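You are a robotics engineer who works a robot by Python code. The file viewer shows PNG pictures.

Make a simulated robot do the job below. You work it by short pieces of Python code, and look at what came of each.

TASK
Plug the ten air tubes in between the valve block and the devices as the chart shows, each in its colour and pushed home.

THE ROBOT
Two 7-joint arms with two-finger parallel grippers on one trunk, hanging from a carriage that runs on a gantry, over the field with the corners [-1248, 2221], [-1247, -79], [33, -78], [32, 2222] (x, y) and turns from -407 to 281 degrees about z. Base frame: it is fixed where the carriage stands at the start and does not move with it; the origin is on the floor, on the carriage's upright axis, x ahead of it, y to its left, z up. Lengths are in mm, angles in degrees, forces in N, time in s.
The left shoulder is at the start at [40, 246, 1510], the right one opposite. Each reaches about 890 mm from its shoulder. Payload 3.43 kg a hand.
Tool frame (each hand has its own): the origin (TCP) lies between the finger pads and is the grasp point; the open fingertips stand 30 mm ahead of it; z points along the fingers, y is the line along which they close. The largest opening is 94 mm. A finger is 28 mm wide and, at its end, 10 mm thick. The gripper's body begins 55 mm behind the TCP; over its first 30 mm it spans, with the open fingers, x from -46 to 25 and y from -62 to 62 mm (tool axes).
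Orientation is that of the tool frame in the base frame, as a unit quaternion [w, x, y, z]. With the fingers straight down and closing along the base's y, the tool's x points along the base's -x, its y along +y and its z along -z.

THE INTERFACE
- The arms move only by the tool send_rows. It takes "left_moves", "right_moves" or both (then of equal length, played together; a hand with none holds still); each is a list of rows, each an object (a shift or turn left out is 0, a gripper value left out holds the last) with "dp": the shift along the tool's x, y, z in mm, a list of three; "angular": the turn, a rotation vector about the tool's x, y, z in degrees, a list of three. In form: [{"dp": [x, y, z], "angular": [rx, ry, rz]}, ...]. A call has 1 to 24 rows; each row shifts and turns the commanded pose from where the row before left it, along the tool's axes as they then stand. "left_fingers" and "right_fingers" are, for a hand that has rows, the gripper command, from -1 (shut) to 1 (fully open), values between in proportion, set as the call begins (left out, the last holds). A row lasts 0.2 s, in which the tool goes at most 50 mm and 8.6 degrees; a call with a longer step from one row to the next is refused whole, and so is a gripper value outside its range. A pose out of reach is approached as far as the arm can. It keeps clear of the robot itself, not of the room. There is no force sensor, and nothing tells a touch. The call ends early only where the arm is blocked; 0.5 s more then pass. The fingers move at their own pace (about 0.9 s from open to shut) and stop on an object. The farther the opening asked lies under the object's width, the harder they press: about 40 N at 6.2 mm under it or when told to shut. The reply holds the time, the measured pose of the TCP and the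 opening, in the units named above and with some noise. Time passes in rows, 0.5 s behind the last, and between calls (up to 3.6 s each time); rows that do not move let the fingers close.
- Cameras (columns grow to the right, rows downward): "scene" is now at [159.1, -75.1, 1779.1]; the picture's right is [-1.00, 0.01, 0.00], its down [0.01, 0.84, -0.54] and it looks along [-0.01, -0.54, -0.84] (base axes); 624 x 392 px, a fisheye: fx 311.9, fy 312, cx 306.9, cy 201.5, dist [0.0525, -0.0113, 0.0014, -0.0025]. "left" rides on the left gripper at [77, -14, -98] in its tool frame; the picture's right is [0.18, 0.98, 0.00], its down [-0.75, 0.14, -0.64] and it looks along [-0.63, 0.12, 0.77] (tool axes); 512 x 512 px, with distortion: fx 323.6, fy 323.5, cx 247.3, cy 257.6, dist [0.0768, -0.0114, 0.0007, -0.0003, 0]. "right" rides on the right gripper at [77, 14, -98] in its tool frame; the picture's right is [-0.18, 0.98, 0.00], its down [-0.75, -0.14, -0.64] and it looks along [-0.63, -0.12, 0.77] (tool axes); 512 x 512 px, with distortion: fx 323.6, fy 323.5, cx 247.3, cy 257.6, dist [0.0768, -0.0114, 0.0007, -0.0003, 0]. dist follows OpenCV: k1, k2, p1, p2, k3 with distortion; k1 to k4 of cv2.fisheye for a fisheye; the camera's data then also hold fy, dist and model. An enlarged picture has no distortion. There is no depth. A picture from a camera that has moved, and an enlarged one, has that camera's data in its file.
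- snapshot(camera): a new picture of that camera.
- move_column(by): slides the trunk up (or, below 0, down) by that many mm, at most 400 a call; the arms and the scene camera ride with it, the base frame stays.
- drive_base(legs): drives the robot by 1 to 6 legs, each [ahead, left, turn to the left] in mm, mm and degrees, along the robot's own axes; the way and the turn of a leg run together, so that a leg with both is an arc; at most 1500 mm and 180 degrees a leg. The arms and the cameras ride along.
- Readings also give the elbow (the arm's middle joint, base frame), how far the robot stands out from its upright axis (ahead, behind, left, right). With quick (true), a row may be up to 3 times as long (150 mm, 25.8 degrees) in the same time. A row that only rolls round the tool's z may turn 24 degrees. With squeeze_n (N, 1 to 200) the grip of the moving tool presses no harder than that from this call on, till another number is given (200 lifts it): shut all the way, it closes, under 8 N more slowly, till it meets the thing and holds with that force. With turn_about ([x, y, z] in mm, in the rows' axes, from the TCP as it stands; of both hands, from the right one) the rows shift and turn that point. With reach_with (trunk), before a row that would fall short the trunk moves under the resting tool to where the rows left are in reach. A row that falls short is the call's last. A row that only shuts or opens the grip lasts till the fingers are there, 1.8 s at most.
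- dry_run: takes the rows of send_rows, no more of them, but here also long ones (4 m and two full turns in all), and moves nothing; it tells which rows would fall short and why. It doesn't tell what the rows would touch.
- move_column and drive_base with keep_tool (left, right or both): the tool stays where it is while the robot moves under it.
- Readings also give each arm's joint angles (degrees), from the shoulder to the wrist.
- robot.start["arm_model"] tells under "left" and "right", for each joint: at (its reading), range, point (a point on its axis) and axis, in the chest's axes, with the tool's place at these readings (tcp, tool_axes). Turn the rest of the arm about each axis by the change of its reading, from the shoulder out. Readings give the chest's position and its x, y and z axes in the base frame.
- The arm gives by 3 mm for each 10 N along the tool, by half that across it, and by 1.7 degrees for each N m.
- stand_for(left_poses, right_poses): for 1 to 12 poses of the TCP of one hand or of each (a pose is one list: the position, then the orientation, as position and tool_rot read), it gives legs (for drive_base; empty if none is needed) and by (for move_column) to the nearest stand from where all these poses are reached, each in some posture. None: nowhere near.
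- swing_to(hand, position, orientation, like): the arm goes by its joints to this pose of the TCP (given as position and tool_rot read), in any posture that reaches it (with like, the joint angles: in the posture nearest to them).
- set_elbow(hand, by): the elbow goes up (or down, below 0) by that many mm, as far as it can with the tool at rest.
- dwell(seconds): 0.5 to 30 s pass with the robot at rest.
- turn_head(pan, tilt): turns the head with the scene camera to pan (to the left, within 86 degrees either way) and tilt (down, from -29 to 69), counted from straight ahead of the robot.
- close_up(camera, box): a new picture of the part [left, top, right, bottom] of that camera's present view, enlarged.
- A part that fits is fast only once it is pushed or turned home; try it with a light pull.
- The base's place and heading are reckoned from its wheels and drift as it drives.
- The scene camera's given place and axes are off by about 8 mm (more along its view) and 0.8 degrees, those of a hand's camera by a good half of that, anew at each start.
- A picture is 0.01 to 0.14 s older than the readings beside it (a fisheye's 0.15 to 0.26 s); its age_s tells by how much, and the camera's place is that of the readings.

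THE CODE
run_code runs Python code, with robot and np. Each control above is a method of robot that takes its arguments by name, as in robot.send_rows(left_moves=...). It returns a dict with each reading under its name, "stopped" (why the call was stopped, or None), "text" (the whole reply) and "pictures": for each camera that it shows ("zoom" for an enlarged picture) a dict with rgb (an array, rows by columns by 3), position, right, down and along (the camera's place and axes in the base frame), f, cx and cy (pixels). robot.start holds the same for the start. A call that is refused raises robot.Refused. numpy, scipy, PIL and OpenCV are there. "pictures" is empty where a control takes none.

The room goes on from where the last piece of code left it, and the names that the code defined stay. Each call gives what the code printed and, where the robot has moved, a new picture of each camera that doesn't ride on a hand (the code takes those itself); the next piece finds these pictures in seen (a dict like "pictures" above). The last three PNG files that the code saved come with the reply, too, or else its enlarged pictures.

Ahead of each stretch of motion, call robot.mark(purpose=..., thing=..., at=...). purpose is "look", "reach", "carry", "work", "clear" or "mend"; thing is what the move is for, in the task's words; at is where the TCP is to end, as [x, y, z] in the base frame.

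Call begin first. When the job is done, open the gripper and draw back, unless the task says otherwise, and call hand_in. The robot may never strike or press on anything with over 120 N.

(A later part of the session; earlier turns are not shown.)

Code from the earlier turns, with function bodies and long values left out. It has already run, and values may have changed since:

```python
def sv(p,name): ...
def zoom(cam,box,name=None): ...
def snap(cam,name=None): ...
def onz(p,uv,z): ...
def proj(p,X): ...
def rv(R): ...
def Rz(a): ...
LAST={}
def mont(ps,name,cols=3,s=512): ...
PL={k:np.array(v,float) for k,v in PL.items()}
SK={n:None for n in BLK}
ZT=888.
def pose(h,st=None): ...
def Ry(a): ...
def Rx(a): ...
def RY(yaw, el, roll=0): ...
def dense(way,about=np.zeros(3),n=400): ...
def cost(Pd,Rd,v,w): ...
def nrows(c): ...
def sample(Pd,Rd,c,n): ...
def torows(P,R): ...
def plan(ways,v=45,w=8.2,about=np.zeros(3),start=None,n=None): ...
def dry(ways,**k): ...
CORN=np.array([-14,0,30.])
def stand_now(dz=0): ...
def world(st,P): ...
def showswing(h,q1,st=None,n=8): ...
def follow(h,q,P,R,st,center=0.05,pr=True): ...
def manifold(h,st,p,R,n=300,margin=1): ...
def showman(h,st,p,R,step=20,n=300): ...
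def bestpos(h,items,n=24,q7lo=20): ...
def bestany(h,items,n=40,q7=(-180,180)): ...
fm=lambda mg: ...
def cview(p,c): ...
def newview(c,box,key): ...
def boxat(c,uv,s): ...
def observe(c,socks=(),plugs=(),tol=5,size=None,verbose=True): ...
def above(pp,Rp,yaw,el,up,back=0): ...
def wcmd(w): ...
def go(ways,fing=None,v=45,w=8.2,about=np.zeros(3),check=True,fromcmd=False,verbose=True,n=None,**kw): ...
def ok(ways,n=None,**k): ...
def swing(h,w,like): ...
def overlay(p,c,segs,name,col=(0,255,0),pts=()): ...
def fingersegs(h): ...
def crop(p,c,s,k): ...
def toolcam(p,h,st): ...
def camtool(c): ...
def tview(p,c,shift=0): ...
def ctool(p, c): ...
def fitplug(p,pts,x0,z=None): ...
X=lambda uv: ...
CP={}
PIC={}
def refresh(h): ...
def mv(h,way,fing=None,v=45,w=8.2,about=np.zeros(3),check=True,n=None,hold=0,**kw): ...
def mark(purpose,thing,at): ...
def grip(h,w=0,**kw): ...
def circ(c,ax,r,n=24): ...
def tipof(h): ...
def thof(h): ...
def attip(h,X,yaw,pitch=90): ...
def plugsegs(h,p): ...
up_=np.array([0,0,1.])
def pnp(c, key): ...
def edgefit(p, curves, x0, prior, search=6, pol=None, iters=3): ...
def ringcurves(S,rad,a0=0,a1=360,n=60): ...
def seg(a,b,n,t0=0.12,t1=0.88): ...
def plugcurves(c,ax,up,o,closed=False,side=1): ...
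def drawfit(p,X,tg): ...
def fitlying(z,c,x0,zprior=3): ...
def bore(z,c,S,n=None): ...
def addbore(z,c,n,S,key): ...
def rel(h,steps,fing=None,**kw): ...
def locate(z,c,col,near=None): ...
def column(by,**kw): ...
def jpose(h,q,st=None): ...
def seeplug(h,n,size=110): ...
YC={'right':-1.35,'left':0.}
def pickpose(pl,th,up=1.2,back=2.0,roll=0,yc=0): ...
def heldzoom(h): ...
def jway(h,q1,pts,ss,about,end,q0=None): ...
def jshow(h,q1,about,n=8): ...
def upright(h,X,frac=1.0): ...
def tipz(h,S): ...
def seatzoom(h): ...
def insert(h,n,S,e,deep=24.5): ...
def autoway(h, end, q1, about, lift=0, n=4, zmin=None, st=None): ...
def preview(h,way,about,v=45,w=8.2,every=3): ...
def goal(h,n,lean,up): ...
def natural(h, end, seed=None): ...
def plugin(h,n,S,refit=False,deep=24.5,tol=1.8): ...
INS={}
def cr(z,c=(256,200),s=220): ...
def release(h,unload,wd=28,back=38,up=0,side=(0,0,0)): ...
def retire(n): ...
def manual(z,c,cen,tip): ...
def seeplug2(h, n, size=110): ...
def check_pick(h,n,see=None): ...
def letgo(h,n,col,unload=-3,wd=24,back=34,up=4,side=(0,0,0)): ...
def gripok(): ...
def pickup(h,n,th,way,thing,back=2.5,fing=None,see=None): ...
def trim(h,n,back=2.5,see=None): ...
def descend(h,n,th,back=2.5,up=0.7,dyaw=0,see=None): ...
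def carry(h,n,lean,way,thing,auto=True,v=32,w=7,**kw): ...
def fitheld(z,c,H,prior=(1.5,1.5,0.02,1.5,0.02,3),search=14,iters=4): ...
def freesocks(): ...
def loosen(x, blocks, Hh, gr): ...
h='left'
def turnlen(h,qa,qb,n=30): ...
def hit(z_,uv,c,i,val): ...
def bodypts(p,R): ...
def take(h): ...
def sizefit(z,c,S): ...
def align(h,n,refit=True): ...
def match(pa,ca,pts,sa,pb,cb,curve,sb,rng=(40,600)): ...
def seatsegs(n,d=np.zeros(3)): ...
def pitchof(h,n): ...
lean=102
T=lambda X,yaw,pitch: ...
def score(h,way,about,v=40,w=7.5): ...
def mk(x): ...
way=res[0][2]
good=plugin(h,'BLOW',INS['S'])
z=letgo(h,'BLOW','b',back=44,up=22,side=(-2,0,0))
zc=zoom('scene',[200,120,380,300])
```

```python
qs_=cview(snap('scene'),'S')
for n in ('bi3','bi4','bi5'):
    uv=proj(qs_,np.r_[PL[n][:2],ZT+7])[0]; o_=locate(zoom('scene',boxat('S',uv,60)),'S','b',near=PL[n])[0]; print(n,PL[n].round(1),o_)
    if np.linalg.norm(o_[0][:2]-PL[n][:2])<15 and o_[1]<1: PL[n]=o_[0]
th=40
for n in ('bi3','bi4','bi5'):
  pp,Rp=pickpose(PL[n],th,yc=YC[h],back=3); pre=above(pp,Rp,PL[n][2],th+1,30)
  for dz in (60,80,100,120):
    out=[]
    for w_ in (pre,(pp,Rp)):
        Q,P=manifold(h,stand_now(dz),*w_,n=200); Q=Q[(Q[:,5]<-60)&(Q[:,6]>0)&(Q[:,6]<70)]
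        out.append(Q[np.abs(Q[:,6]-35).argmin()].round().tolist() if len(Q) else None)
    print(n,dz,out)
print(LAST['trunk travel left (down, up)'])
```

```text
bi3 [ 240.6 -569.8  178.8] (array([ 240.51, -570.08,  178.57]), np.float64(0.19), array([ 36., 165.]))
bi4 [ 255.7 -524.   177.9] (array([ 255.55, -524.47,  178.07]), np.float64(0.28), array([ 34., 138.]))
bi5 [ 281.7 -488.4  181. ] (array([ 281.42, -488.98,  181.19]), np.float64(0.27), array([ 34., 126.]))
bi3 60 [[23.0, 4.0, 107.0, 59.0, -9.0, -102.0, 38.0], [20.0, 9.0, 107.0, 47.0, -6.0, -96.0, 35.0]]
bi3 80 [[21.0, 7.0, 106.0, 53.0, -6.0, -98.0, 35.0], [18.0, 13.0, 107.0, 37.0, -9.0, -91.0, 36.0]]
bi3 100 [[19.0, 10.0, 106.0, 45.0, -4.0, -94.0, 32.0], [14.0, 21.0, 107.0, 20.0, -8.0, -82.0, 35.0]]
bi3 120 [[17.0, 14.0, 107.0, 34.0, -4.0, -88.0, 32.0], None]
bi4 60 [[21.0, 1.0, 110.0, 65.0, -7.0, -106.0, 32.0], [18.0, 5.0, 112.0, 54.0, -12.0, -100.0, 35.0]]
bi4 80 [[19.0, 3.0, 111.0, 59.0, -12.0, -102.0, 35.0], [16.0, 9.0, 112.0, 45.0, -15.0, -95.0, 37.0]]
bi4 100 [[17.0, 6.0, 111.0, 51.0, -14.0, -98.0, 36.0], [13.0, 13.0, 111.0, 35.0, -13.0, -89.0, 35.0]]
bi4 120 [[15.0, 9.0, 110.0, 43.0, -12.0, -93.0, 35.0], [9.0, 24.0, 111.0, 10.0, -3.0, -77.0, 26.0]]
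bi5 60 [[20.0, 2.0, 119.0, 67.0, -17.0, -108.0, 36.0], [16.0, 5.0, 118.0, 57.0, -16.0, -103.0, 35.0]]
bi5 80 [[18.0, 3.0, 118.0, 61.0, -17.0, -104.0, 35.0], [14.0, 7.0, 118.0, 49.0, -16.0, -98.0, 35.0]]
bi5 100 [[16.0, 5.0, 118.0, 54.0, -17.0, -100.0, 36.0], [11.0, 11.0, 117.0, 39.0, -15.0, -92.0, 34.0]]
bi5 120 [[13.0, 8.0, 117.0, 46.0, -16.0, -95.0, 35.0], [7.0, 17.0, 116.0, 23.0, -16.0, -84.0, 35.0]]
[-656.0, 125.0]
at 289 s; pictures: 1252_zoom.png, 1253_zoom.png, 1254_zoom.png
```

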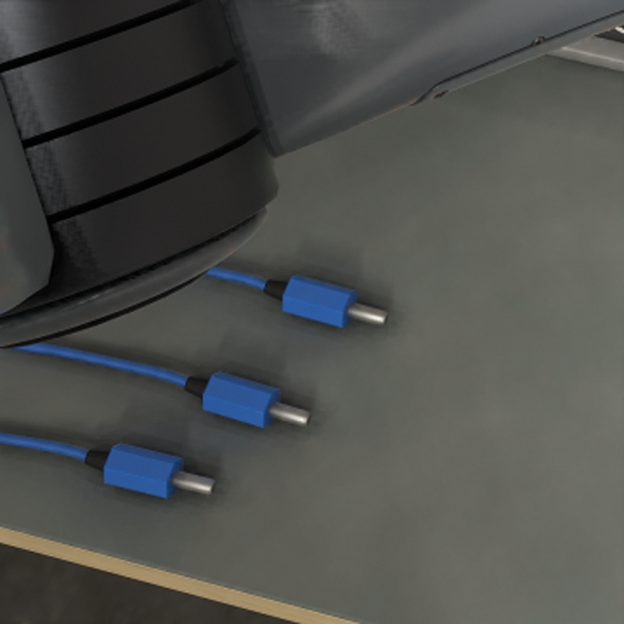

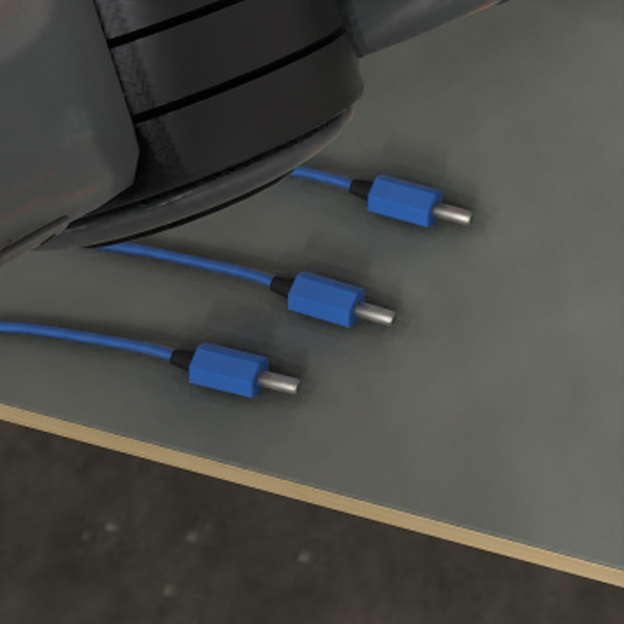

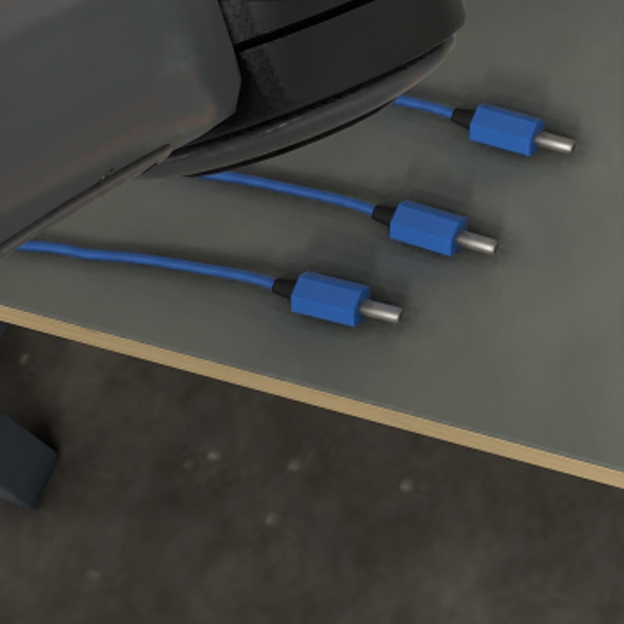

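```python
pp,Rp=pickpose(PL['bi3'],th,yc=YC[h],back=3); pre=above(pp,Rp,PL['bi3'][2],th+1,30)
mark('reach','blue tube 1A - GRIPPER SHUT, first plug',pp)
column(72); refresh(h); a=CP[h][0]+CP[h][1]@CORN; print(a,LAST[h+'_joint angles'])
q1=natural(h,pre,[21,6,106,55,-6,-100,35]); print(turnlen(h,np.array(LAST[h+'_joint angles']),q1))
way=jway(h,q1,[[0,-780,1062],[70,-660,1020],[180,-590,950],[232,-573,912]],[.12,.42,.75,.93],CORN,pre)
preview(h,way,CORN,every=2); zc=zoom('scene',[200,130,380,310]); mont([PIC[h],zc],'a.png',cols=2,s=700)
```

```text
column t 290.1 [30.1, -75.5, 1573.6] None
[ -13.78 -875.   1065.29] [28.0, 26.7, -28.6, 62.0, 2.9, -63.3, 68.2]
posture [  22.    5.  106.   56.   -6. -100.   35.] margin 15.0
(114, 111)
   0 pt [ -14. -875. 1065.] cam [ -61. -715. 1112.] wrist [ -43. -730. 1228.] q [ 28.  27. -29.  62.   3. -63.  68.]
   2 pt [  -5. -803. 1063.] cam [ -69. -653. 1123.] wrist [ -41. -672. 1237.] q [ 18.  27. -25.  78.   7. -74.  73.]
   4 pt [  20. -729. 1052.] cam [ -61. -603. 1140.] wrist [ -14. -630. 1246.] q [  6.  21. -13.  90.   8. -82.  75.]
   6 pt [  58. -673. 1028.] cam [ -29. -579. 1144.] wrist [  37. -610. 1238.] q [ -3.  10.   4.  97.   7. -85.  73.]
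   8 pt [ 100. -635. 1002.] cam [  24. -572. 1144.] wrist [ 110. -603. 1220.] q [ -4.  -7.  28.  99.   1. -86.  63.]
   10 pt [ 148. -605.  971.] cam [  95. -573. 1133.] wrist [ 198. -599. 1186.] q [  7. -18.  57.  96.  -5. -90.  50.]
   12 pt [ 193. -585.  942.] cam [ 171. -580. 1113.] wrist [ 286. -595. 1141.] q [ 18. -14.  81.  86.  -6. -97.  40.]
   14 pt [ 231. -573.  913.] cam [ 248. -584. 1085.] wrist [ 367. -584. 1086.] q [  22.   -3.   98.   70.   -3. -101.   34.]
   16 pt [ 243. -572.  892.] cam [ 283. -587. 1060.] wrist [ 400. -576. 1046.] q [  22.    5.  105.   56.   -1. -100.   31.]
16 rows (True, 'every row is in reach')
at 290 s; pictures: scene, a.png
```

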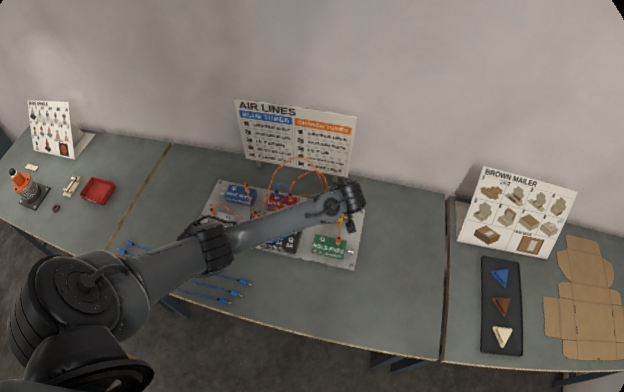

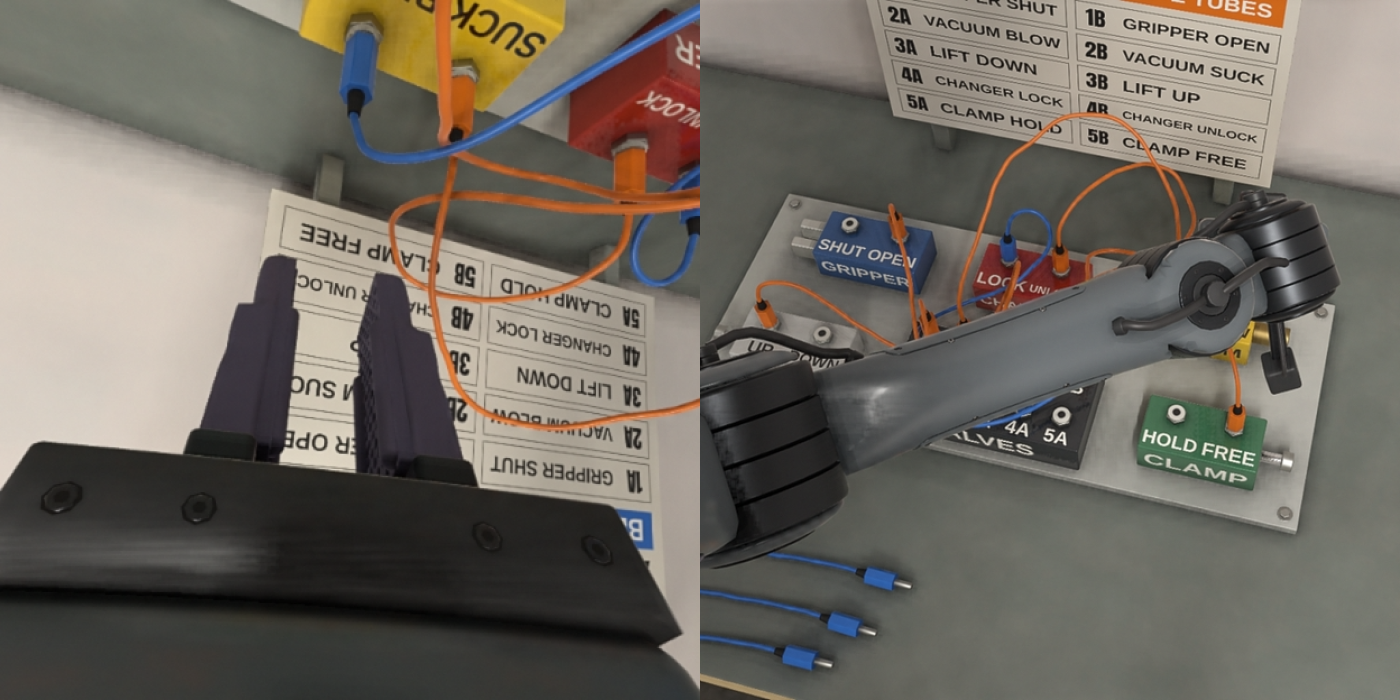

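```python
way=jway(h,q1,[[-8,-770,1058],[55,-655,990],[175,-595,925],[230,-574,902]],[.12,.42,.75,.93],CORN,pre)
print(np.round(score(h,way,CORN,45,8.2)))
r=mv(h,way,about=CORN)
pl_,cc,z,im=seeplug2(h,'bi3'); VS=zoom('scene',[215,175,325,285],'b.png'); mont([PIC[h],im],'a.png',cols=2)
```

```text
[450.   7.  16.  16.]
left 16 rows t=294.3 err [-0.1 -1.1 -0. ] [0.2  0.27 0.18] cam-read [-1.6 -2.  -0.3] w 24.4 q [21, 8, 112, 52, -30, -100, 55]
bi3 at [ 239.4 -570.6] yaw 178.7 z edge 867.9 fit 0.86
at 294 s; pictures: scene, b.png, a.png
```

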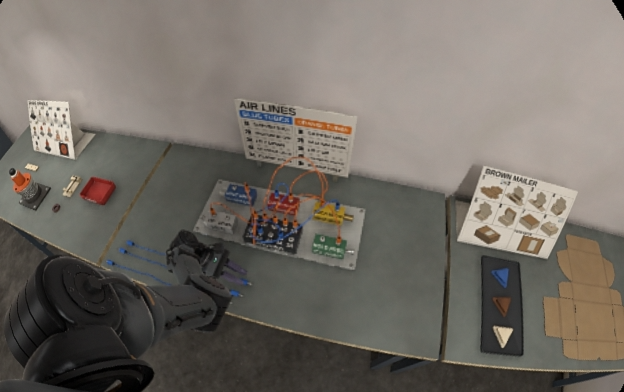

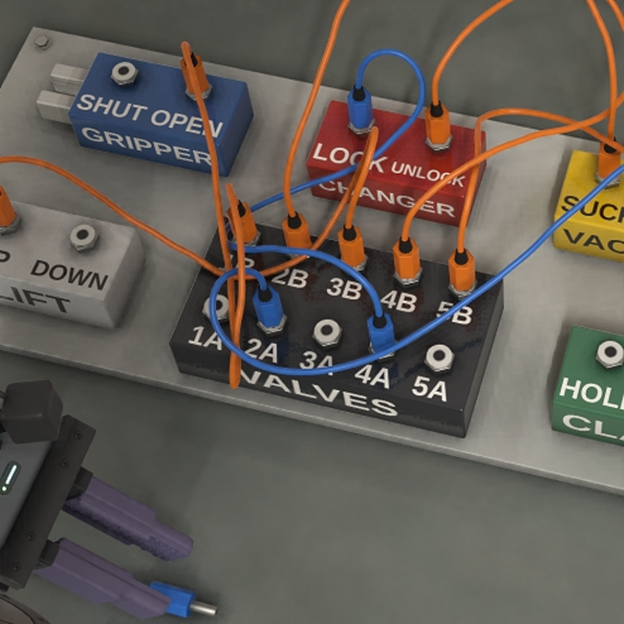

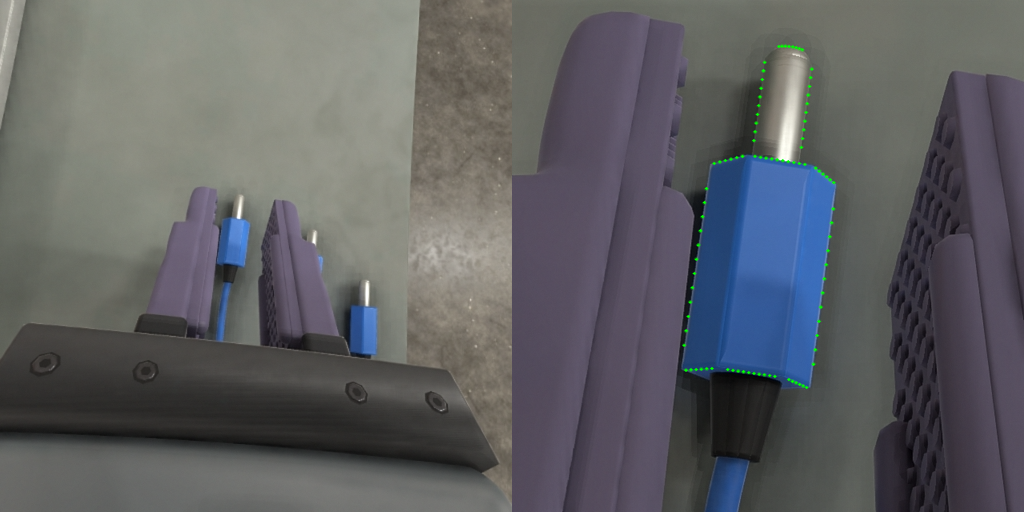

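```python
def seeplug3(h,n,size=110):
    # like seeplug2, but starts from several places and keeps the best final fit
    c=h[0].upper(); refresh(h); q=cview(PIC[h],c); X=np.r_[PL[n][:2],ZT+6.93]; ax=Rz(PL[n][2])[:,0]
    z=zoom(h,boxat(c,proj(q,X+4*ax)[0],size)); q=cview(z,c); cur=lambda y:plugcurves(y[:3],Rz(y[3])[:,0],up_,q['position']); best=None
    for da,ds in ((0,0),(0,-1.5),(0,1.5),(-2,0),(2,0),(-2,-1.5),(-2,1.5),(2,-1.5),(2,1.5),(0,3),(0,-3),(-4,0),(4,0)):
        x0=np.r_[X+da*ax+ds*np.cross(up_,ax)+[0,0,0.9],PL[n][2]]
        x,tg,fr=edgefit(q,cur,x0,np.array([3,3,0.3,3.]),search=10,iters=4)
        x,tg,fr=edgefit(q,cur,x,np.array([3,3,3,3.]),search=4)
        if best is None or fr>best[0]: best=(fr,x,tg)
        if best[0]>0.83: break
    fr,x,tg=best; o=q['position']
    zz=(X[2]+x[2]-0.5)/2; cc=o+(x[:3]-o)*(zz-o[2])/(x[2]-o[2]); ct=o+(x[:3]-o)*(X[2]-o[2])/(x[2]-o[2])
    print(n,'at',ct[:2].round(1),'yaw',round(x[3],1),'z edge',round(x[2],1),'fit',round(fr,2))
    return np.r_[ct[:2],x[3]],cc,z,drawfit(q,cur(x)[0],tg)
seeplug2=seeplug3
o=descend(h,'bi3',th,back=3.0,up=0.3,see=seeplug3)
ims=list(o); g=gripok(); print(INS['d'],g)
if g: ims.append(take(h))
mont(ims+[PIC[h]],'a.png',cols=4,s=420)
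lean=62; end=goal(h,'1A',lean,18); refresh(h); p,R=CP[h]; tip0=p+R@tipof(h); print(tip0,thof(h))
front=attip(h,SK['1A']+[55,95,38],lean)
q1=natural(h,front,[-15,10,50,90,-35,-45,20]); print(turnlen(h,np.array(LAST[h+'_joint angles']),q1))
way=jway(h,q1,[tip0+[0,0,34],[265,-595,940]],[0.08,0.55],tipof(h),front)
preview(h,way,tipof(h),v=32,w=7.5,every=2)
```

```text
bi3 at [ 239.4 -570.6] yaw 178.7 z edge 868.0 fit 0.84
left 5 rows t=295.5 err [-0.1  2.8  1. ] [ 0.09 -0.31 -0.11] cam-read [-0.8 -0.4  0.9] w 24.4 q [17, 12, 109, 39, -26, -92, 52]
bi3 at [ 240.5 -568.8] yaw 178.8 z edge 867.7 fit 0.88
corner vs plug: along -1.9 side -1.1 below axis 5.6 yaw off -0.2
(np.float64(-1.9364723648432616), np.float64(-1.1079135349661653), np.float64(5.596621656875982)) True
grip t 296.3 w 14.2 moved [-0.4 -0.   0. ] None
held {'c': array([-8.21,  1.4 , 28.17]), 'ax': array([0.65, 0.01, 0.76])} [ 0.41 -0.05  0.   -0.36 -0.    1.12] 0.87 | free depth 0.03
[ 210.76 -566.88  867.25] 40.30771272203803
posture [-27.   8.  53.  88. -49. -23.  12.] margin 31.0
(146, 136)
   0 pt [ 211. -567.  867.] cam [ 283. -584. 1029.] wrist [ 401. -573. 1015.] q [ 17.  12. 110.  40. -27. -92.  52.]
   2 pt [ 211. -567.  901.] cam [ 254. -573. 1074.] wrist [ 372. -570. 1079.] q [ 22.  -1. 107.  66. -35. -98.  56.]
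   4 pt [ 215. -569.  915.] cam [ 230. -557. 1092.] wrist [ 346. -570. 1117.] q [ 21.  -7. 101.  78. -41. -95.  54.]
   6 pt [ 226. -574.  925.] cam [ 216. -540. 1099.] wrist [ 323. -566. 1144.] q [ 16. -11.  92.  86. -45. -89.  54.]
   8 pt [ 240. -581.  931.] cam [ 210. -523. 1097.] wrist [ 304. -556. 1162.] q [  7. -13.  80.  92. -47. -81.  55.]
   10 pt [ 256. -589.  936.] cam [ 211. -505. 1087.] wrist [ 287. -542. 1170.] q [ -8. -10.  62.  97. -41. -70.  57.]
   12 pt [ 269. -597.  942.] cam [ 223. -487. 1074.] wrist [ 281. -525. 1171.] q [-20.  -5.  48. 100. -33. -59.  55.]
   14 pt [ 281. -607.  946.] cam [ 256. -475. 1064.] wrist [ 301. -514. 1168.] q [-25.   0.  45. 100. -35. -49.  49.]
   16 pt [ 294. -617.  951.] cam [ 295. -471. 1053.] wrist [ 326. -508. 1162.] q [-29.   5.  44.  98. -37. -39.  41.]
   18 pt [ 307. -629.  954.] cam [ 337. -477. 1042.] wrist [ 355. -507. 1156.] q [-32.   9.  44.  95. -39. -28.  31.]
   20 pt [ 319. -641.  957.] cam [ 375. -489. 1032.] wrist [ 383. -511. 1148.] q [-33.  13.  44.  90. -41. -19.  22.]
   21 pt [ 321. -643.  957.] cam [ 383. -493. 1030.] wrist [ 389. -512. 1147.] q [-33.  14.  44.  89. -42. -17.  19.]
21 rows (True, 'every row is in reach')
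at 296 s; pictures: scene, a.png
```

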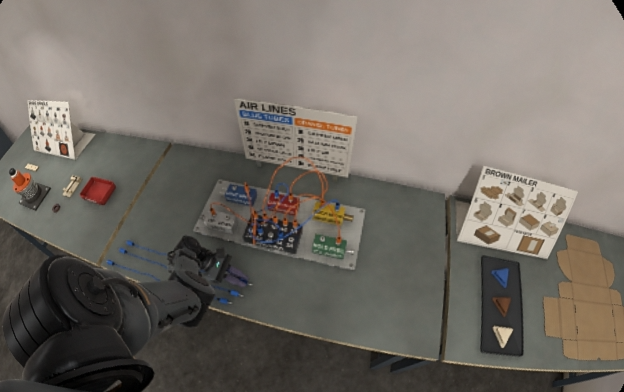

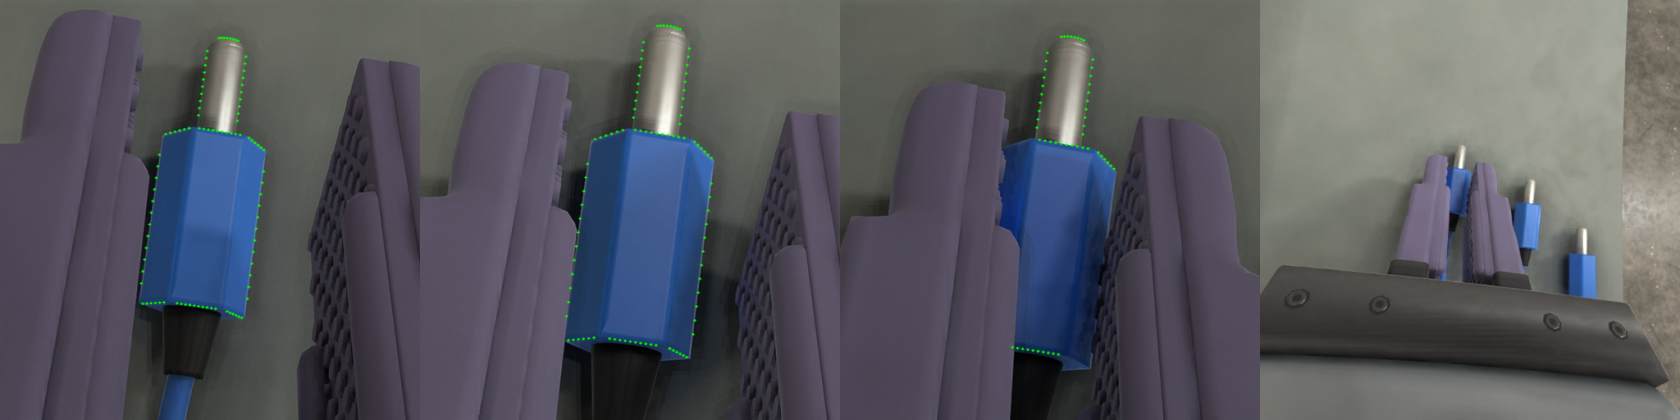

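```python
mark('carry','blue tube 1A - GRIPPER SHUT, plug to port 1A',goal(h,'1A',lean,-16)[0])
r=mv(h,way,about=tipof(h),v=32,w=7.5)
VA=zoom(h,[100,110,330,340]); VS=zoom('scene',[232,190,312,270]); mont([VA,VS],'b.png',cols=2,s=800); sv(PIC[h],'a.png')
```

```text
left 21 rows t=301.1 err [-1.   0.1  0.3] [-0.48 -0.15  0.13] cam-read [-1.7 -1.3 -0.6] w 14.2 q [-29, 9, 50, 88, -46, -20, 13]
at 301 s; pictures: scene, b.png, a.png
```

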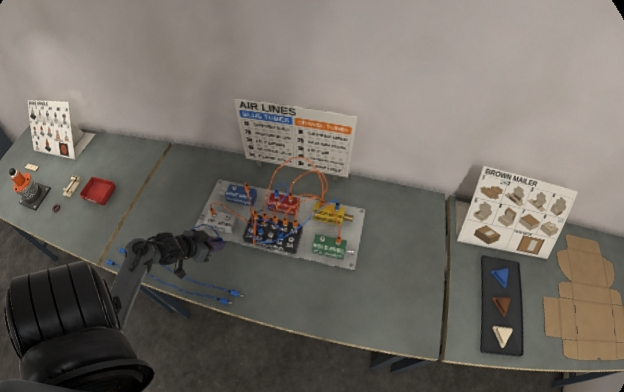

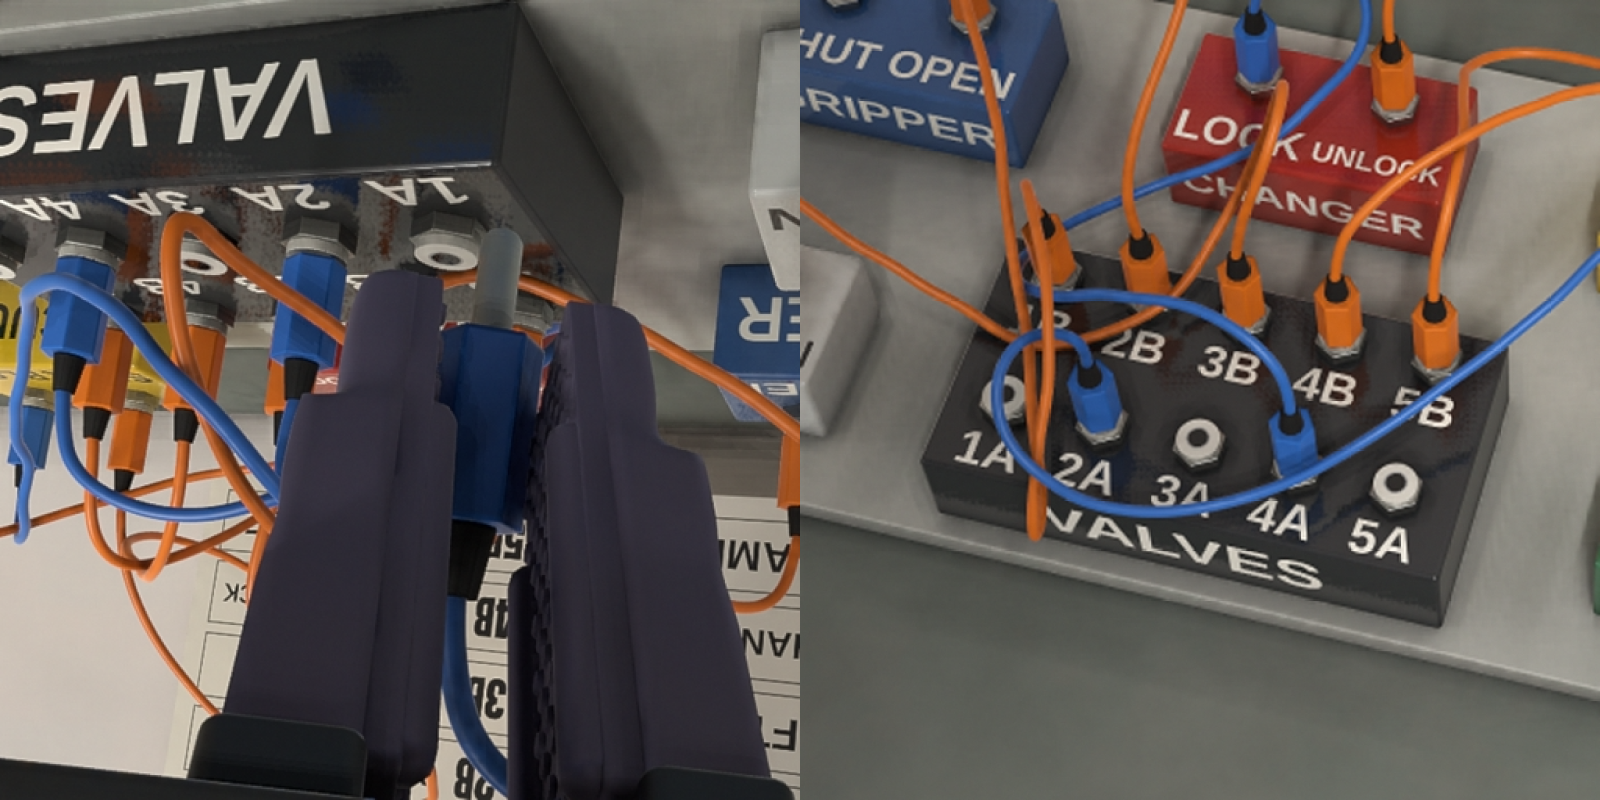

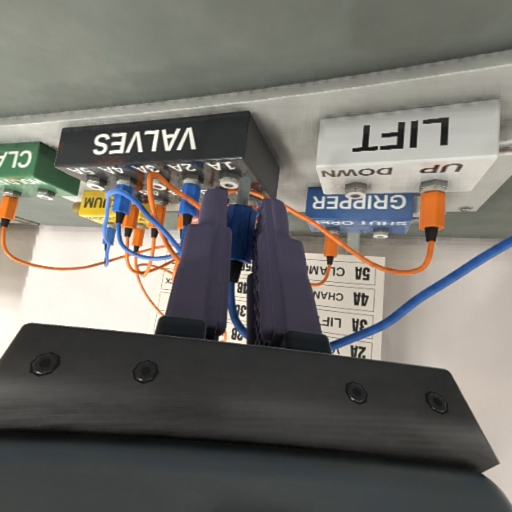

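```python
blue=[(1090,365),(1080,343),(1055,333),(1025,343),(1003,375),(998,415),(1012,450),(1045,480),(1100,505),(1160,512),(1230,503),(1300,473),(1380,425),(1460,372),(1530,320),(1598,255)]
print('blue'); match(VA,'L',[(275,500),(235,450),(200,400),(150,345),(100,300),(60,278),(28,300),(22,380),(28,450),(22,530)],512/800,VS,'S',[(u-800,v) for u,v in blue],624/800)
org=[(1026,182),(1040,240),(1047,320),(1045,400),(1040,470),(1036,535)]
org2=[(1034,535),(1032,450),(1030,380),(1022,300),(1008,200),(990,100),(968,0)]
print('orange upper'); match(VA,'L',[(270,520),(225,450),(190,380),(168,280),(180,218)],512/800,VS,'S',[(u-800,v) for u,v in org],624/800)
print('orange lower'); match(VA,'L',[(215,240),(270,285),(345,335)],512/800,VS,'S',[(u-800,v) for u,v in org2],624/800)
```

```text
blue
(275, 500) [([245.0, -713.0, 986.0], 0.4, 254), ([233.0, -732.0, 982.0], 0.4, 276)]
(235, 450) [([243.0, -699.0, 978.0], 0.7, 244), ([222.0, -729.0, 971.0], 3.0, 281)]
(200, 400) [([236.0, -693.0, 969.0], 0.5, 245)]
(150, 345) [([223.0, -690.0, 958.0], 0.5, 253)]
(100, 300) [([207.0, -692.0, 947.0], 0.3, 268), ([206.0, -693.0, 947.0], 0.8, 268), ([111.0, -797.0, 906.0], 1.5, 416), ([110.0, -798.0, 906.0], 0.8, 417), ([109.0, -799.0, 906.0], 0.4, 418), ([109.0, -800.0, 905.0], 0.5, 420), ([108.0, -801.0, 905.0], 1.2, 421)]
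(60, 278) [([189.0, -697.0, 940.0], 1.9, 285), ([189.0, -698.0, 940.0], 1.4, 286), ([188.0, -699.0, 939.0], 0.9, 287), ([187.0, -699.0, 939.0], 0.5, 288), ([187.0, -700.0, 939.0], 0.2, 289), ([186.0, -701.0, 938.0], 0.5, 290), ([185.0, -702.0, 938.0], 1.0, 291), ([150.0, -738.0, 923.0], 3.0, 344), ([149.0, -739.0, 923.0], 2.4, 346), ([147.0, -741.0, 922.0], 1.4, 348), ([146.0, -742.0, 921.0], 0.9, 350), ([145.0, -743.0, 921.0], 0.5, 351), ([145.0, -743.0, 921.0], 0.3, 352), ([144.0, -744.0, 920.0], 0.7, 354), ([143.0, -745.0, 920.0], 1.4, 355), ([142.0, -746.0, 920.0], 1.8, 356), ([141.0, -747.0, 919.0], 2.3, 358), ([140.0, -748.0, 919.0], 2.9, 359), ([137.0, -751.0, 917.0], 4.5, 363)]
(28, 300) [([178.0, -701.0, 944.0], 0.5, 294), ([169.0, -710.0, 940.0], 4.6, 307), ([168.0, -710.0, 940.0], 4.5, 308), ([168.0, -711.0, 940.0], 4.4, 309), ([167.0, -712.0, 940.0], 4.2, 310), ([166.0, -712.0, 939.0], 4.1, 311), ([166.0, -713.0, 939.0], 3.9, 312), ([165.0, -714.0, 939.0], 3.8, 313), ([161.0, -717.0, 937.0], 3.1, 318), ([160.0, -718.0, 937.0], 2.9, 320), ([160.0, -719.0, 937.0], 2.8, 320), ([159.0, -719.0, 936.0], 2.6, 322), ([158.0, -720.0, 936.0], 2.5, 322), ([158.0, -721.0, 936.0], 2.3, 324), ([157.0, -721.0, 936.0], 2.2, 324), ([156.0, -722.0, 935.0], 2.1, 326), ([155.0, -724.0, 935.0], 1.8, 328), ([154.0, -724.0, 934.0], 1.6, 329), ([153.0, -725.0, 934.0], 1.5, 330), ([153.0, -726.0, 934.0], 1.3, 331), ([152.0, -727.0, 934.0], 1.2, 332), ([151.0, -727.0, 933.0], 1.0, 333), ([150.0, -728.0, 933.0], 0.3, 334), ([149.0, -729.0, 933.0], 0.6, 336), ([148.0, -730.0, 932.0], 0.8, 337), ([147.0, -731.0, 932.0], 1.4, 338), ([147.0, -732.0, 932.0], 1.9, 340), ([146.0, -733.0, 931.0], 2.4, 341)]
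(22, 380) [([199.0, -682.0, 969.0], 0.6, 260), ([199.0, -683.0, 969.0], 0.6, 262), ([111.0, -771.0, 943.0], 3.4, 388), ([108.0, -774.0, 942.0], 1.6, 392), ([107.0, -775.0, 942.0], 1.0, 394), ([106.0, -775.0, 941.0], 0.4, 395), ([105.0, -776.0, 941.0], 0.5, 396), ([105.0, -777.0, 941.0], 1.0, 398)]
(28, 450) [([210.0, -677.0, 985.0], 0.6, 247), ([75.0, -816.0, 955.0], 1.3, 443), ([74.0, -817.0, 955.0], 0.3, 444), ([73.0, -818.0, 955.0], 0.7, 446)]
(22, 530) [([216.0, -672.0, 1001.0], 0.4, 237)]
orange upper
(270, 520) [([235.0, -727.0, 988.0], 0.5, 270)]
(225, 450) [([232.0, -711.0, 975.0], 0.4, 260)]
(190, 380) [([230.0, -697.0, 964.0], 0.2, 253)]
(168, 280) [([229.0, -685.0, 946.0], 0.2, 249)]
(180, 218) [([231.0, -683.0, 933.0], 0.2, 251)]
orange lower
(215, 240) [([235.0, -691.0, 935.0], 0.4, 254)]
(270, 285) [([240.0, -706.0, 939.0], 0.3, 261)]
(345, 335) [([248.0, -728.0, 943.0], 0.5, 274)]
at 301 s; pictures: none, as the robot has not moved
```

```python
lean=52; end=goal(h,'1A',lean,18)
way=[attip(h,SK['1A']+[34,40,28],lean+2),end]
good=carry(h,'1A',lean,way,'blue tube 1A - GRIPPER SHUT, plug to port 1A',auto=False,v=24)
```

```text
left 7 rows t=303.0 err [-1.   0.1  0.3] [ 0.2   0.05 -0.02] cam-read [-1.  -0.1  1.6] w 14.2 q [-14, 23, 40, 68, -47, -19, 9]
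held change [-0.11  0.04 -0.    0.53 -0.    0.52] 0.91
Lv42 [('1A', [-1.5, -2.3])]
size cue [(np.float64(2.6), 0.98), (np.float64(0.22), 0.93)] -> 0.78
shift [-0.33 -0.51  1.12] [0.57 0.89 0.57] res 0.01 | tip-socket [-0.37  1.23 17.76] axis [-0.    0.01 -1.  ]
paused
at 303 s; pictures: scene, c.png
```

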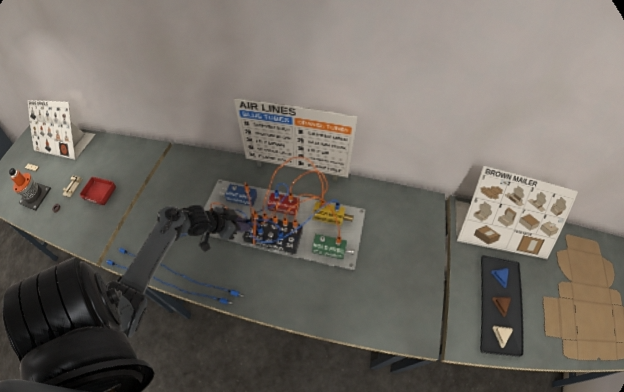

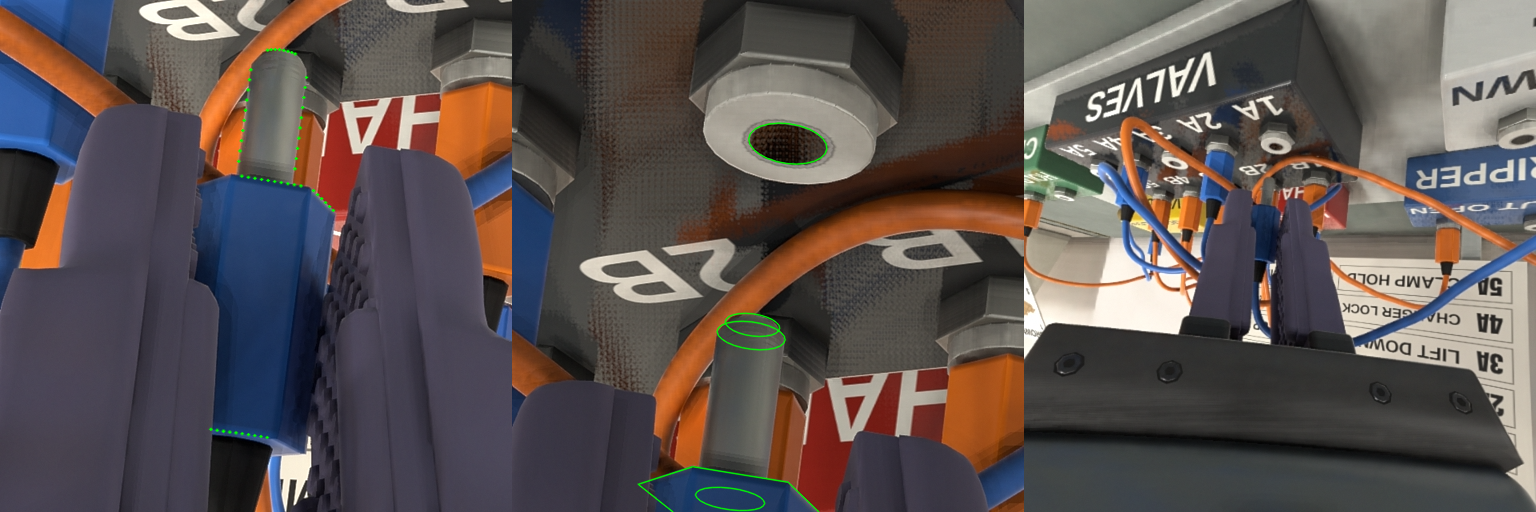

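```python
good=plugin(h,'1A',INS['S']); print(good)
```

```text
left 4 rows t=304.4 err [ 0.6 -0.6 -0.7] [0.18 0.19 0.07] cam-read [-0.7 -1.4  1.4] w 14.2 q [-12, 23, 39, 64, -46, -17, 6]
held change [ 0.    0.01 -0.    0.1   0.    0.67] 0.74
Lv43 []
bore fit 0.92
size cue [(np.float64(3.89), 0.98), (np.float64(3.73), 0.75)] -> 3.07
shift [ 0.26 -0.81  1.2 ] [0.6  0.92 0.49] res 0.01 | tip-socket [1.07 1.57 3.61] axis [-0.  0. -1.]
t=305.7 asked [ -1.1  -1.6 -11.1] cam [ -0.8   0.6 -10.3] read [ 0.2 -2.  -8.2] rot [-0.35  0.2  -0.19] w 14.2 None
entered [ 0.02  1.89 -6.53]
t=306.9 asked [  0.   0. -17.] cam [  1.   -0.7 -10.5] read [  0.9   1.  -11.3] rot [-0.1   0.51 -0.39] w 14.2 None
pushed [  0.44   1.22 -16.91]
t=307.8 asked [ 0.  0. 12.] cam [-1.1 -0.6  1.4] read [-2.1 -0.9  0.6] rot [ 0.63 -0.98  0.64] w 14.2 None
pulled [  0.33   1.   -15.93]
True
at 308 s; pictures: scene, a.png
```

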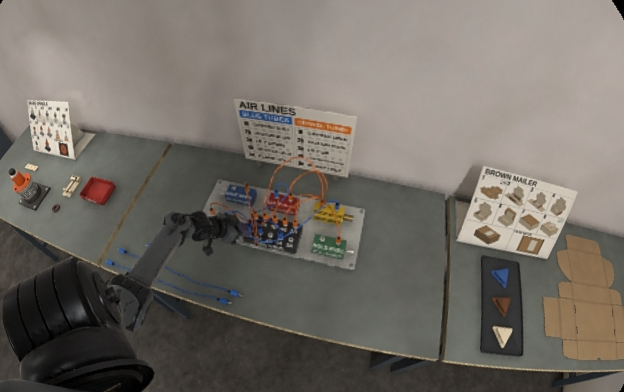

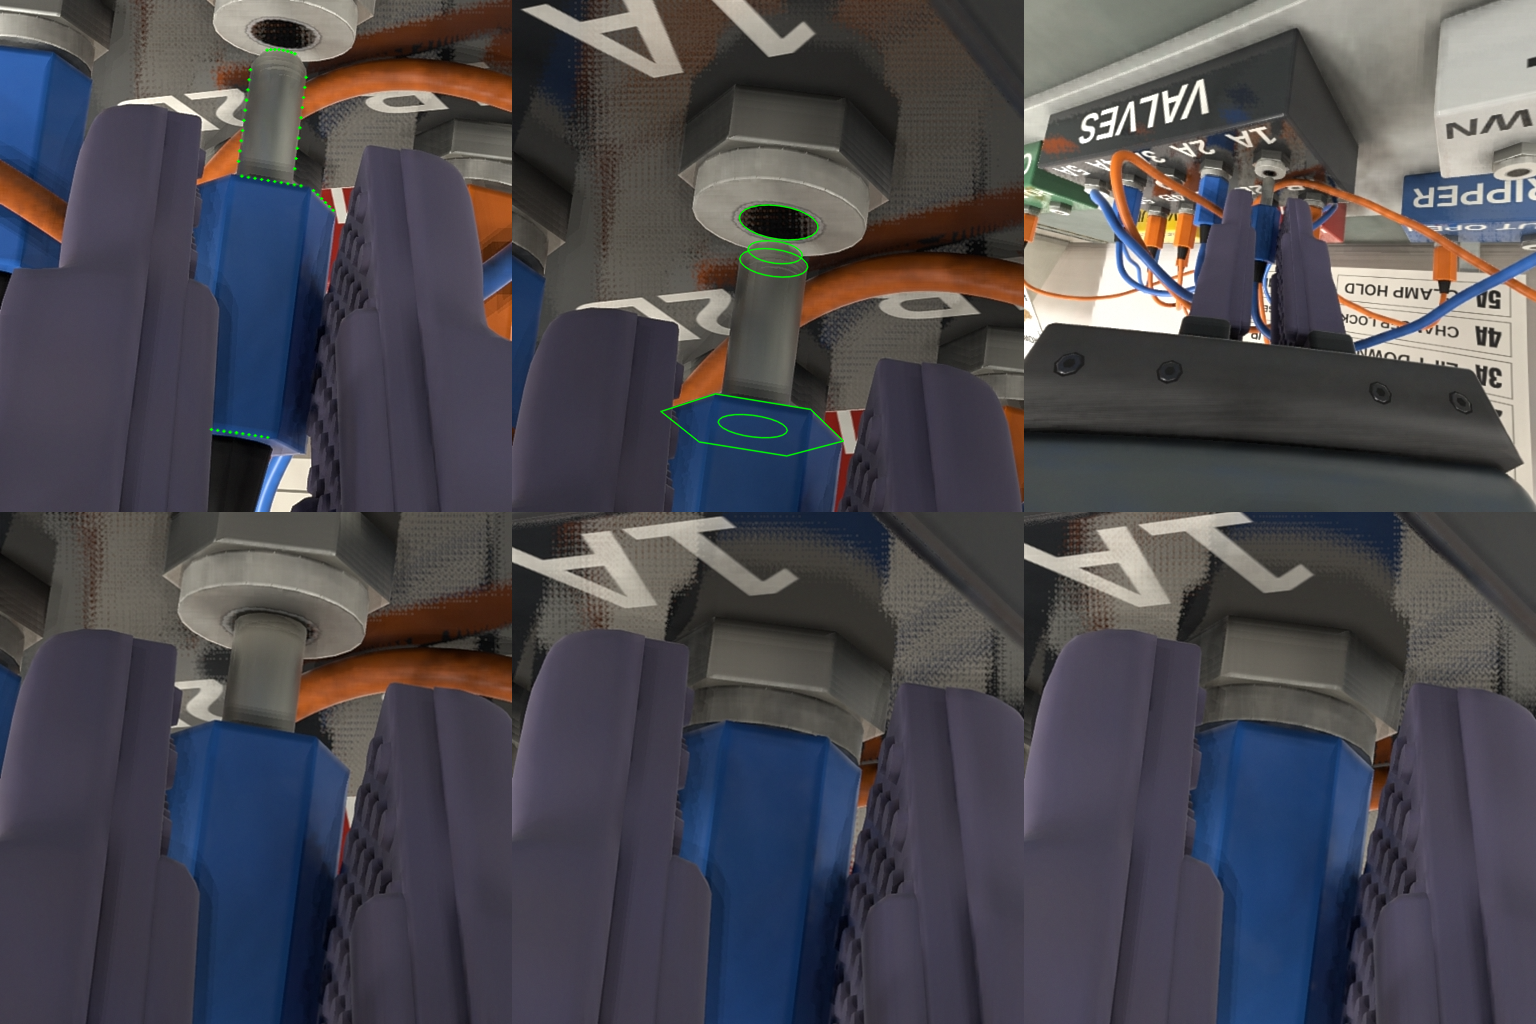

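```python
z=letgo(h,'1A','b',back=46,up=4,side=(10,12,0)); zc=zoom('scene',[95,130,315,350]); zd=zoom('scene',[115,205,195,285]); print(locate(zd,'S','b')); mont([z,PIC[h],zc,zd],'a.png',cols=2,s=600)
```

```text
released t 309.4 [29.7 36.4 40.2] w 24.5 None
[(array([ 738.09, -543.9 ,  357.35]), np.float64(0.26), array([ 47., 148.]))]
at 309 s; pictures: scene, a.png
```

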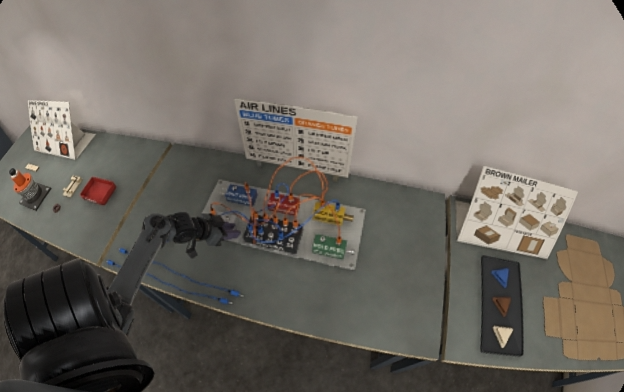

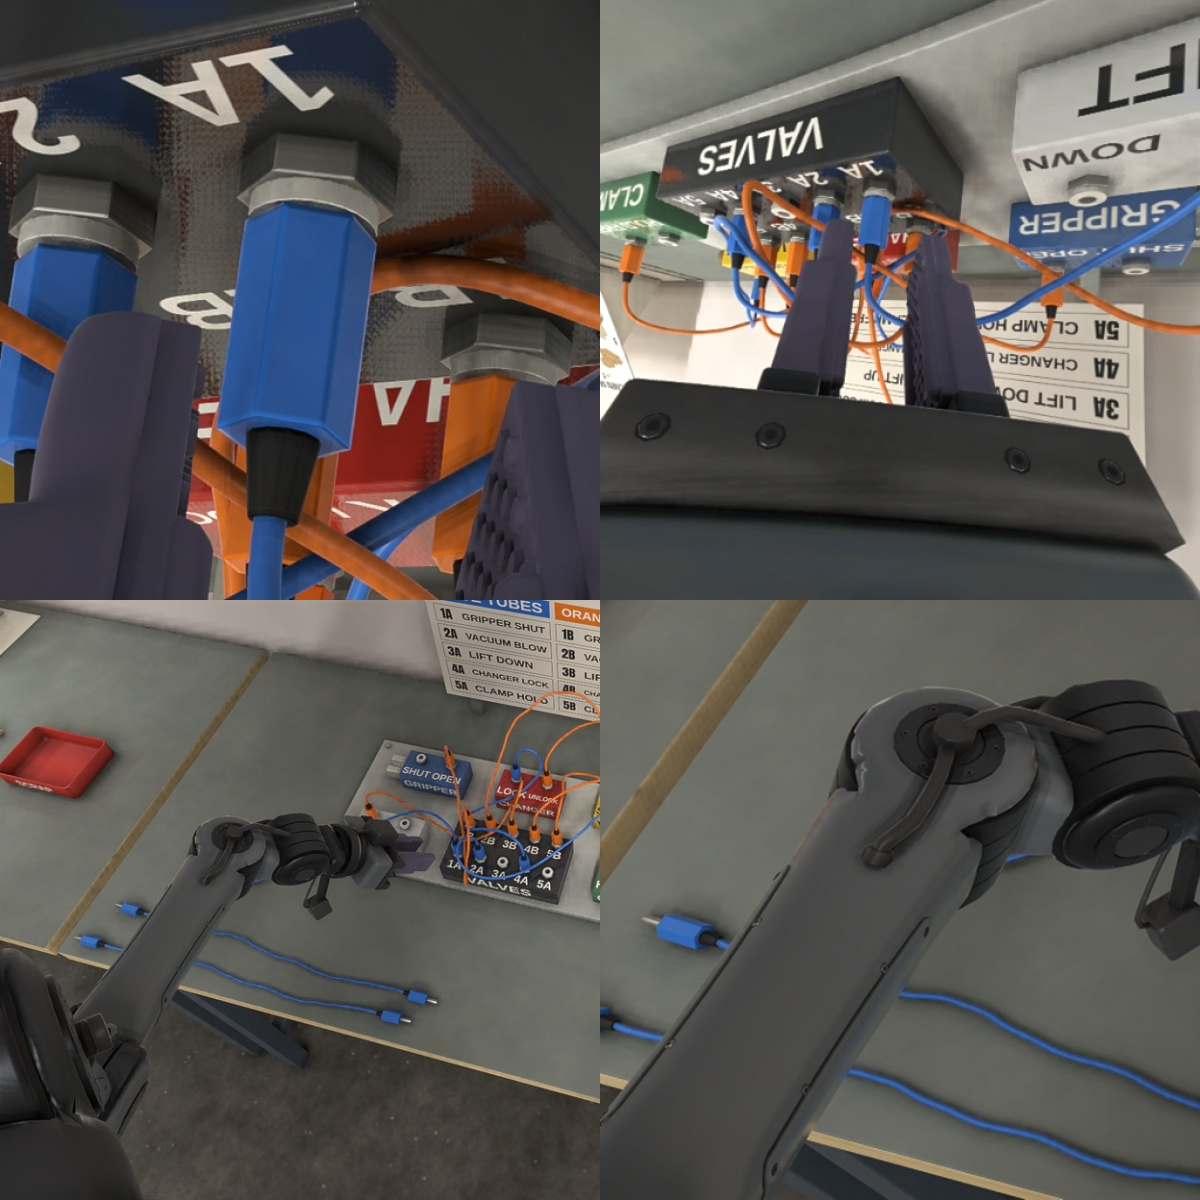

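```python
q=cview(zd,'S'); print(onz(q,np.array([415,257])*624/600,ZT+12))
PL['bo3']=np.array([630,-603,22.]); th=38; pp,Rp=pickpose(PL['bo3'],th,yc=YC[h],back=3)
for dz in (-115,-130): print(dz); showman(h,stand_now(dz),pp,Rp,step=40)
for dz in (-60,-90,-125):
    leans=list(range(30,151,15)); mg,Q=bestany(h,[(stand_now(dz),*goal(h,'SHUT',l,-16)) for l in leans],n=30); print(dz,dict(zip(leans,mg.round().astype(int).tolist())))
pre=above(pp,Rp,22,th+1,36+122); refresh(h); print(CP[h][0]+CP[h][1]@CORN)
q1=natural(h,pre,[-8,44,16,45,-10,-82,-46])
way=jway(h,q1,[[322,-668,1005],[440,-625,1028],[570,-610,1025]],[.06,.42,.85],CORN,pre)
preview(h,way,CORN,every=2)
```

```text
[ 570.41 -634.08  872.33]
-115
    [  28.   40.   99.   12.   61.   11. -164.] m 8 elbow [ 321. -493. 1245.]
    [  -3.   34.   24.   37.   43.  -71. -103.] m 35 elbow [ 348. -397. 1187.]
    [ -7.  36.  22.  41.  33. -75. -92.] m 39 elbow [ 365. -384. 1191.]
    [-12.  47.  14.  41. -33. -76. -26.] m 39 elbow [ 409. -402. 1234.]
    [ 22.  52. -60.  10. -61. -30.  17.] m 8 elbow [ 331. -493. 1251.]
    [ -9.  50.   7.  37. -42. -71. -15.] m 35 elbow [ 406. -420. 1243.]
    [  33.   51. -125.   22.  -58.   14.   54.] m 20 elbow [ 322. -501. 1255.]
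    [  38.   52. -137.   28.  -54.   18.   63.] m 10 elbow [ 322. -510. 1266.]
    [ 47.  35. 144.  46.  17.  33. 138.] m 3 elbow [ 256. -529. 1260.]
    [ 40.  33. 127.  39.  38.  28. 160.] m 12 elbow [ 262. -511. 1240.]
-130
    [  16.   32.   55.   24.   66.  -35. -142.] m 18 elbow [ 299. -459. 1188.]
    [  22.   33.   70.   24.   66.  -19. -152.] m 18 elbow [ 294. -474. 1199.]
    [  -7.   35.   23.   43.   43.  -76. -103.] m 39 elbow [ 361. -383. 1173.]
    [ -9.  35.  23.  45.  39. -77. -98.] m 38 elbow [ 368. -377. 1175.]
    [-15.  48.  18.  45. -39. -78. -22.] m 37 elbow [ 417. -396. 1224.]
    [-13.  49.  15.  43. -44. -75. -16.] m 40 elbow [ 417. -406. 1229.]
    [  35.   57. -115.   30.  -62.    3.   50.] m 22 elbow [ 343. -512. 1268.]
    [ 16.  58. -54.  24. -66. -34.  23.] m 18 elbow [ 370. -488. 1260.]
    [  42.   56. -134.   35.  -56.   12.   61.] m 13 elbow [ 335. -522. 1277.]
    [ 50.  34. 141.  51.  18.  31. 137.] m 6 elbow [ 244. -537. 1254.]
    [ 44.  32. 128.  47.  34.  27. 153.] m 19 elbow [ 245. -522. 1234.]
-60 {30: -1, 45: -1, 60: -1, 75: 31, 90: 41, 105: 44, 120: 42, 135: 34, 150: -1}
-90 {30: -1, 45: -1, 60: 26, 75: 43, 90: 51, 105: 53, 120: 51, 135: 45, 150: 30}
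-125 {30: -1, 45: -1, 60: 40, 75: 52, 90: 58, 105: 60, 120: 59, 135: 53, 150: 43}
[ 290.09 -707.66  974.39]
posture [-22.  40.  31.  60. -14. -87. -50.] margin 28.0
   0 pt [ 290. -708.  974.] cam [ 382. -567. 1016.] wrist [ 383. -586. 1133.] q [-20.  21.  44.  73. -49. -17.   9.]
   2 pt [ 328. -664. 1007.] cam [ 417. -528. 1067.] wrist [ 401. -552. 1182.] q [-30.  19.  48.  88. -53. -24.  13.]
   4 pt [ 379. -641. 1022.] cam [ 456. -517. 1116.] wrist [ 410. -550. 1220.] q [-36.  23.  49.  94. -56. -36.  14.]
   6 pt [ 430. -627. 1028.] cam [ 487. -519. 1151.] wrist [ 414. -558. 1237.] q [-38.  27.  48.  95. -57. -48.  12.]
   8 pt [ 480. -619. 1028.] cam [ 511. -537. 1177.] wrist [ 420. -585. 1237.] q [-35.  33.  46.  88. -65. -60.  12.]
   10 pt [ 530. -614. 1026.] cam [ 529. -562. 1192.] wrist [ 428. -617. 1222.] q [-30.  39.  41.  77. -69. -71.   9.]
   12 pt [ 588. -608. 1024.] cam [ 555. -590. 1193.] wrist [ 450. -645. 1192.] q [-24.  46.  31.  62. -63. -78.   0.]
   14 pt [ 627. -603. 1020.] cam [ 579. -607. 1186.] wrist [ 476. -664. 1169.] q [-17.  50.  22.  48. -55. -78.  -8.]
14 rows (True, 'every row is in reach')
at 309 s; pictures: scene
```

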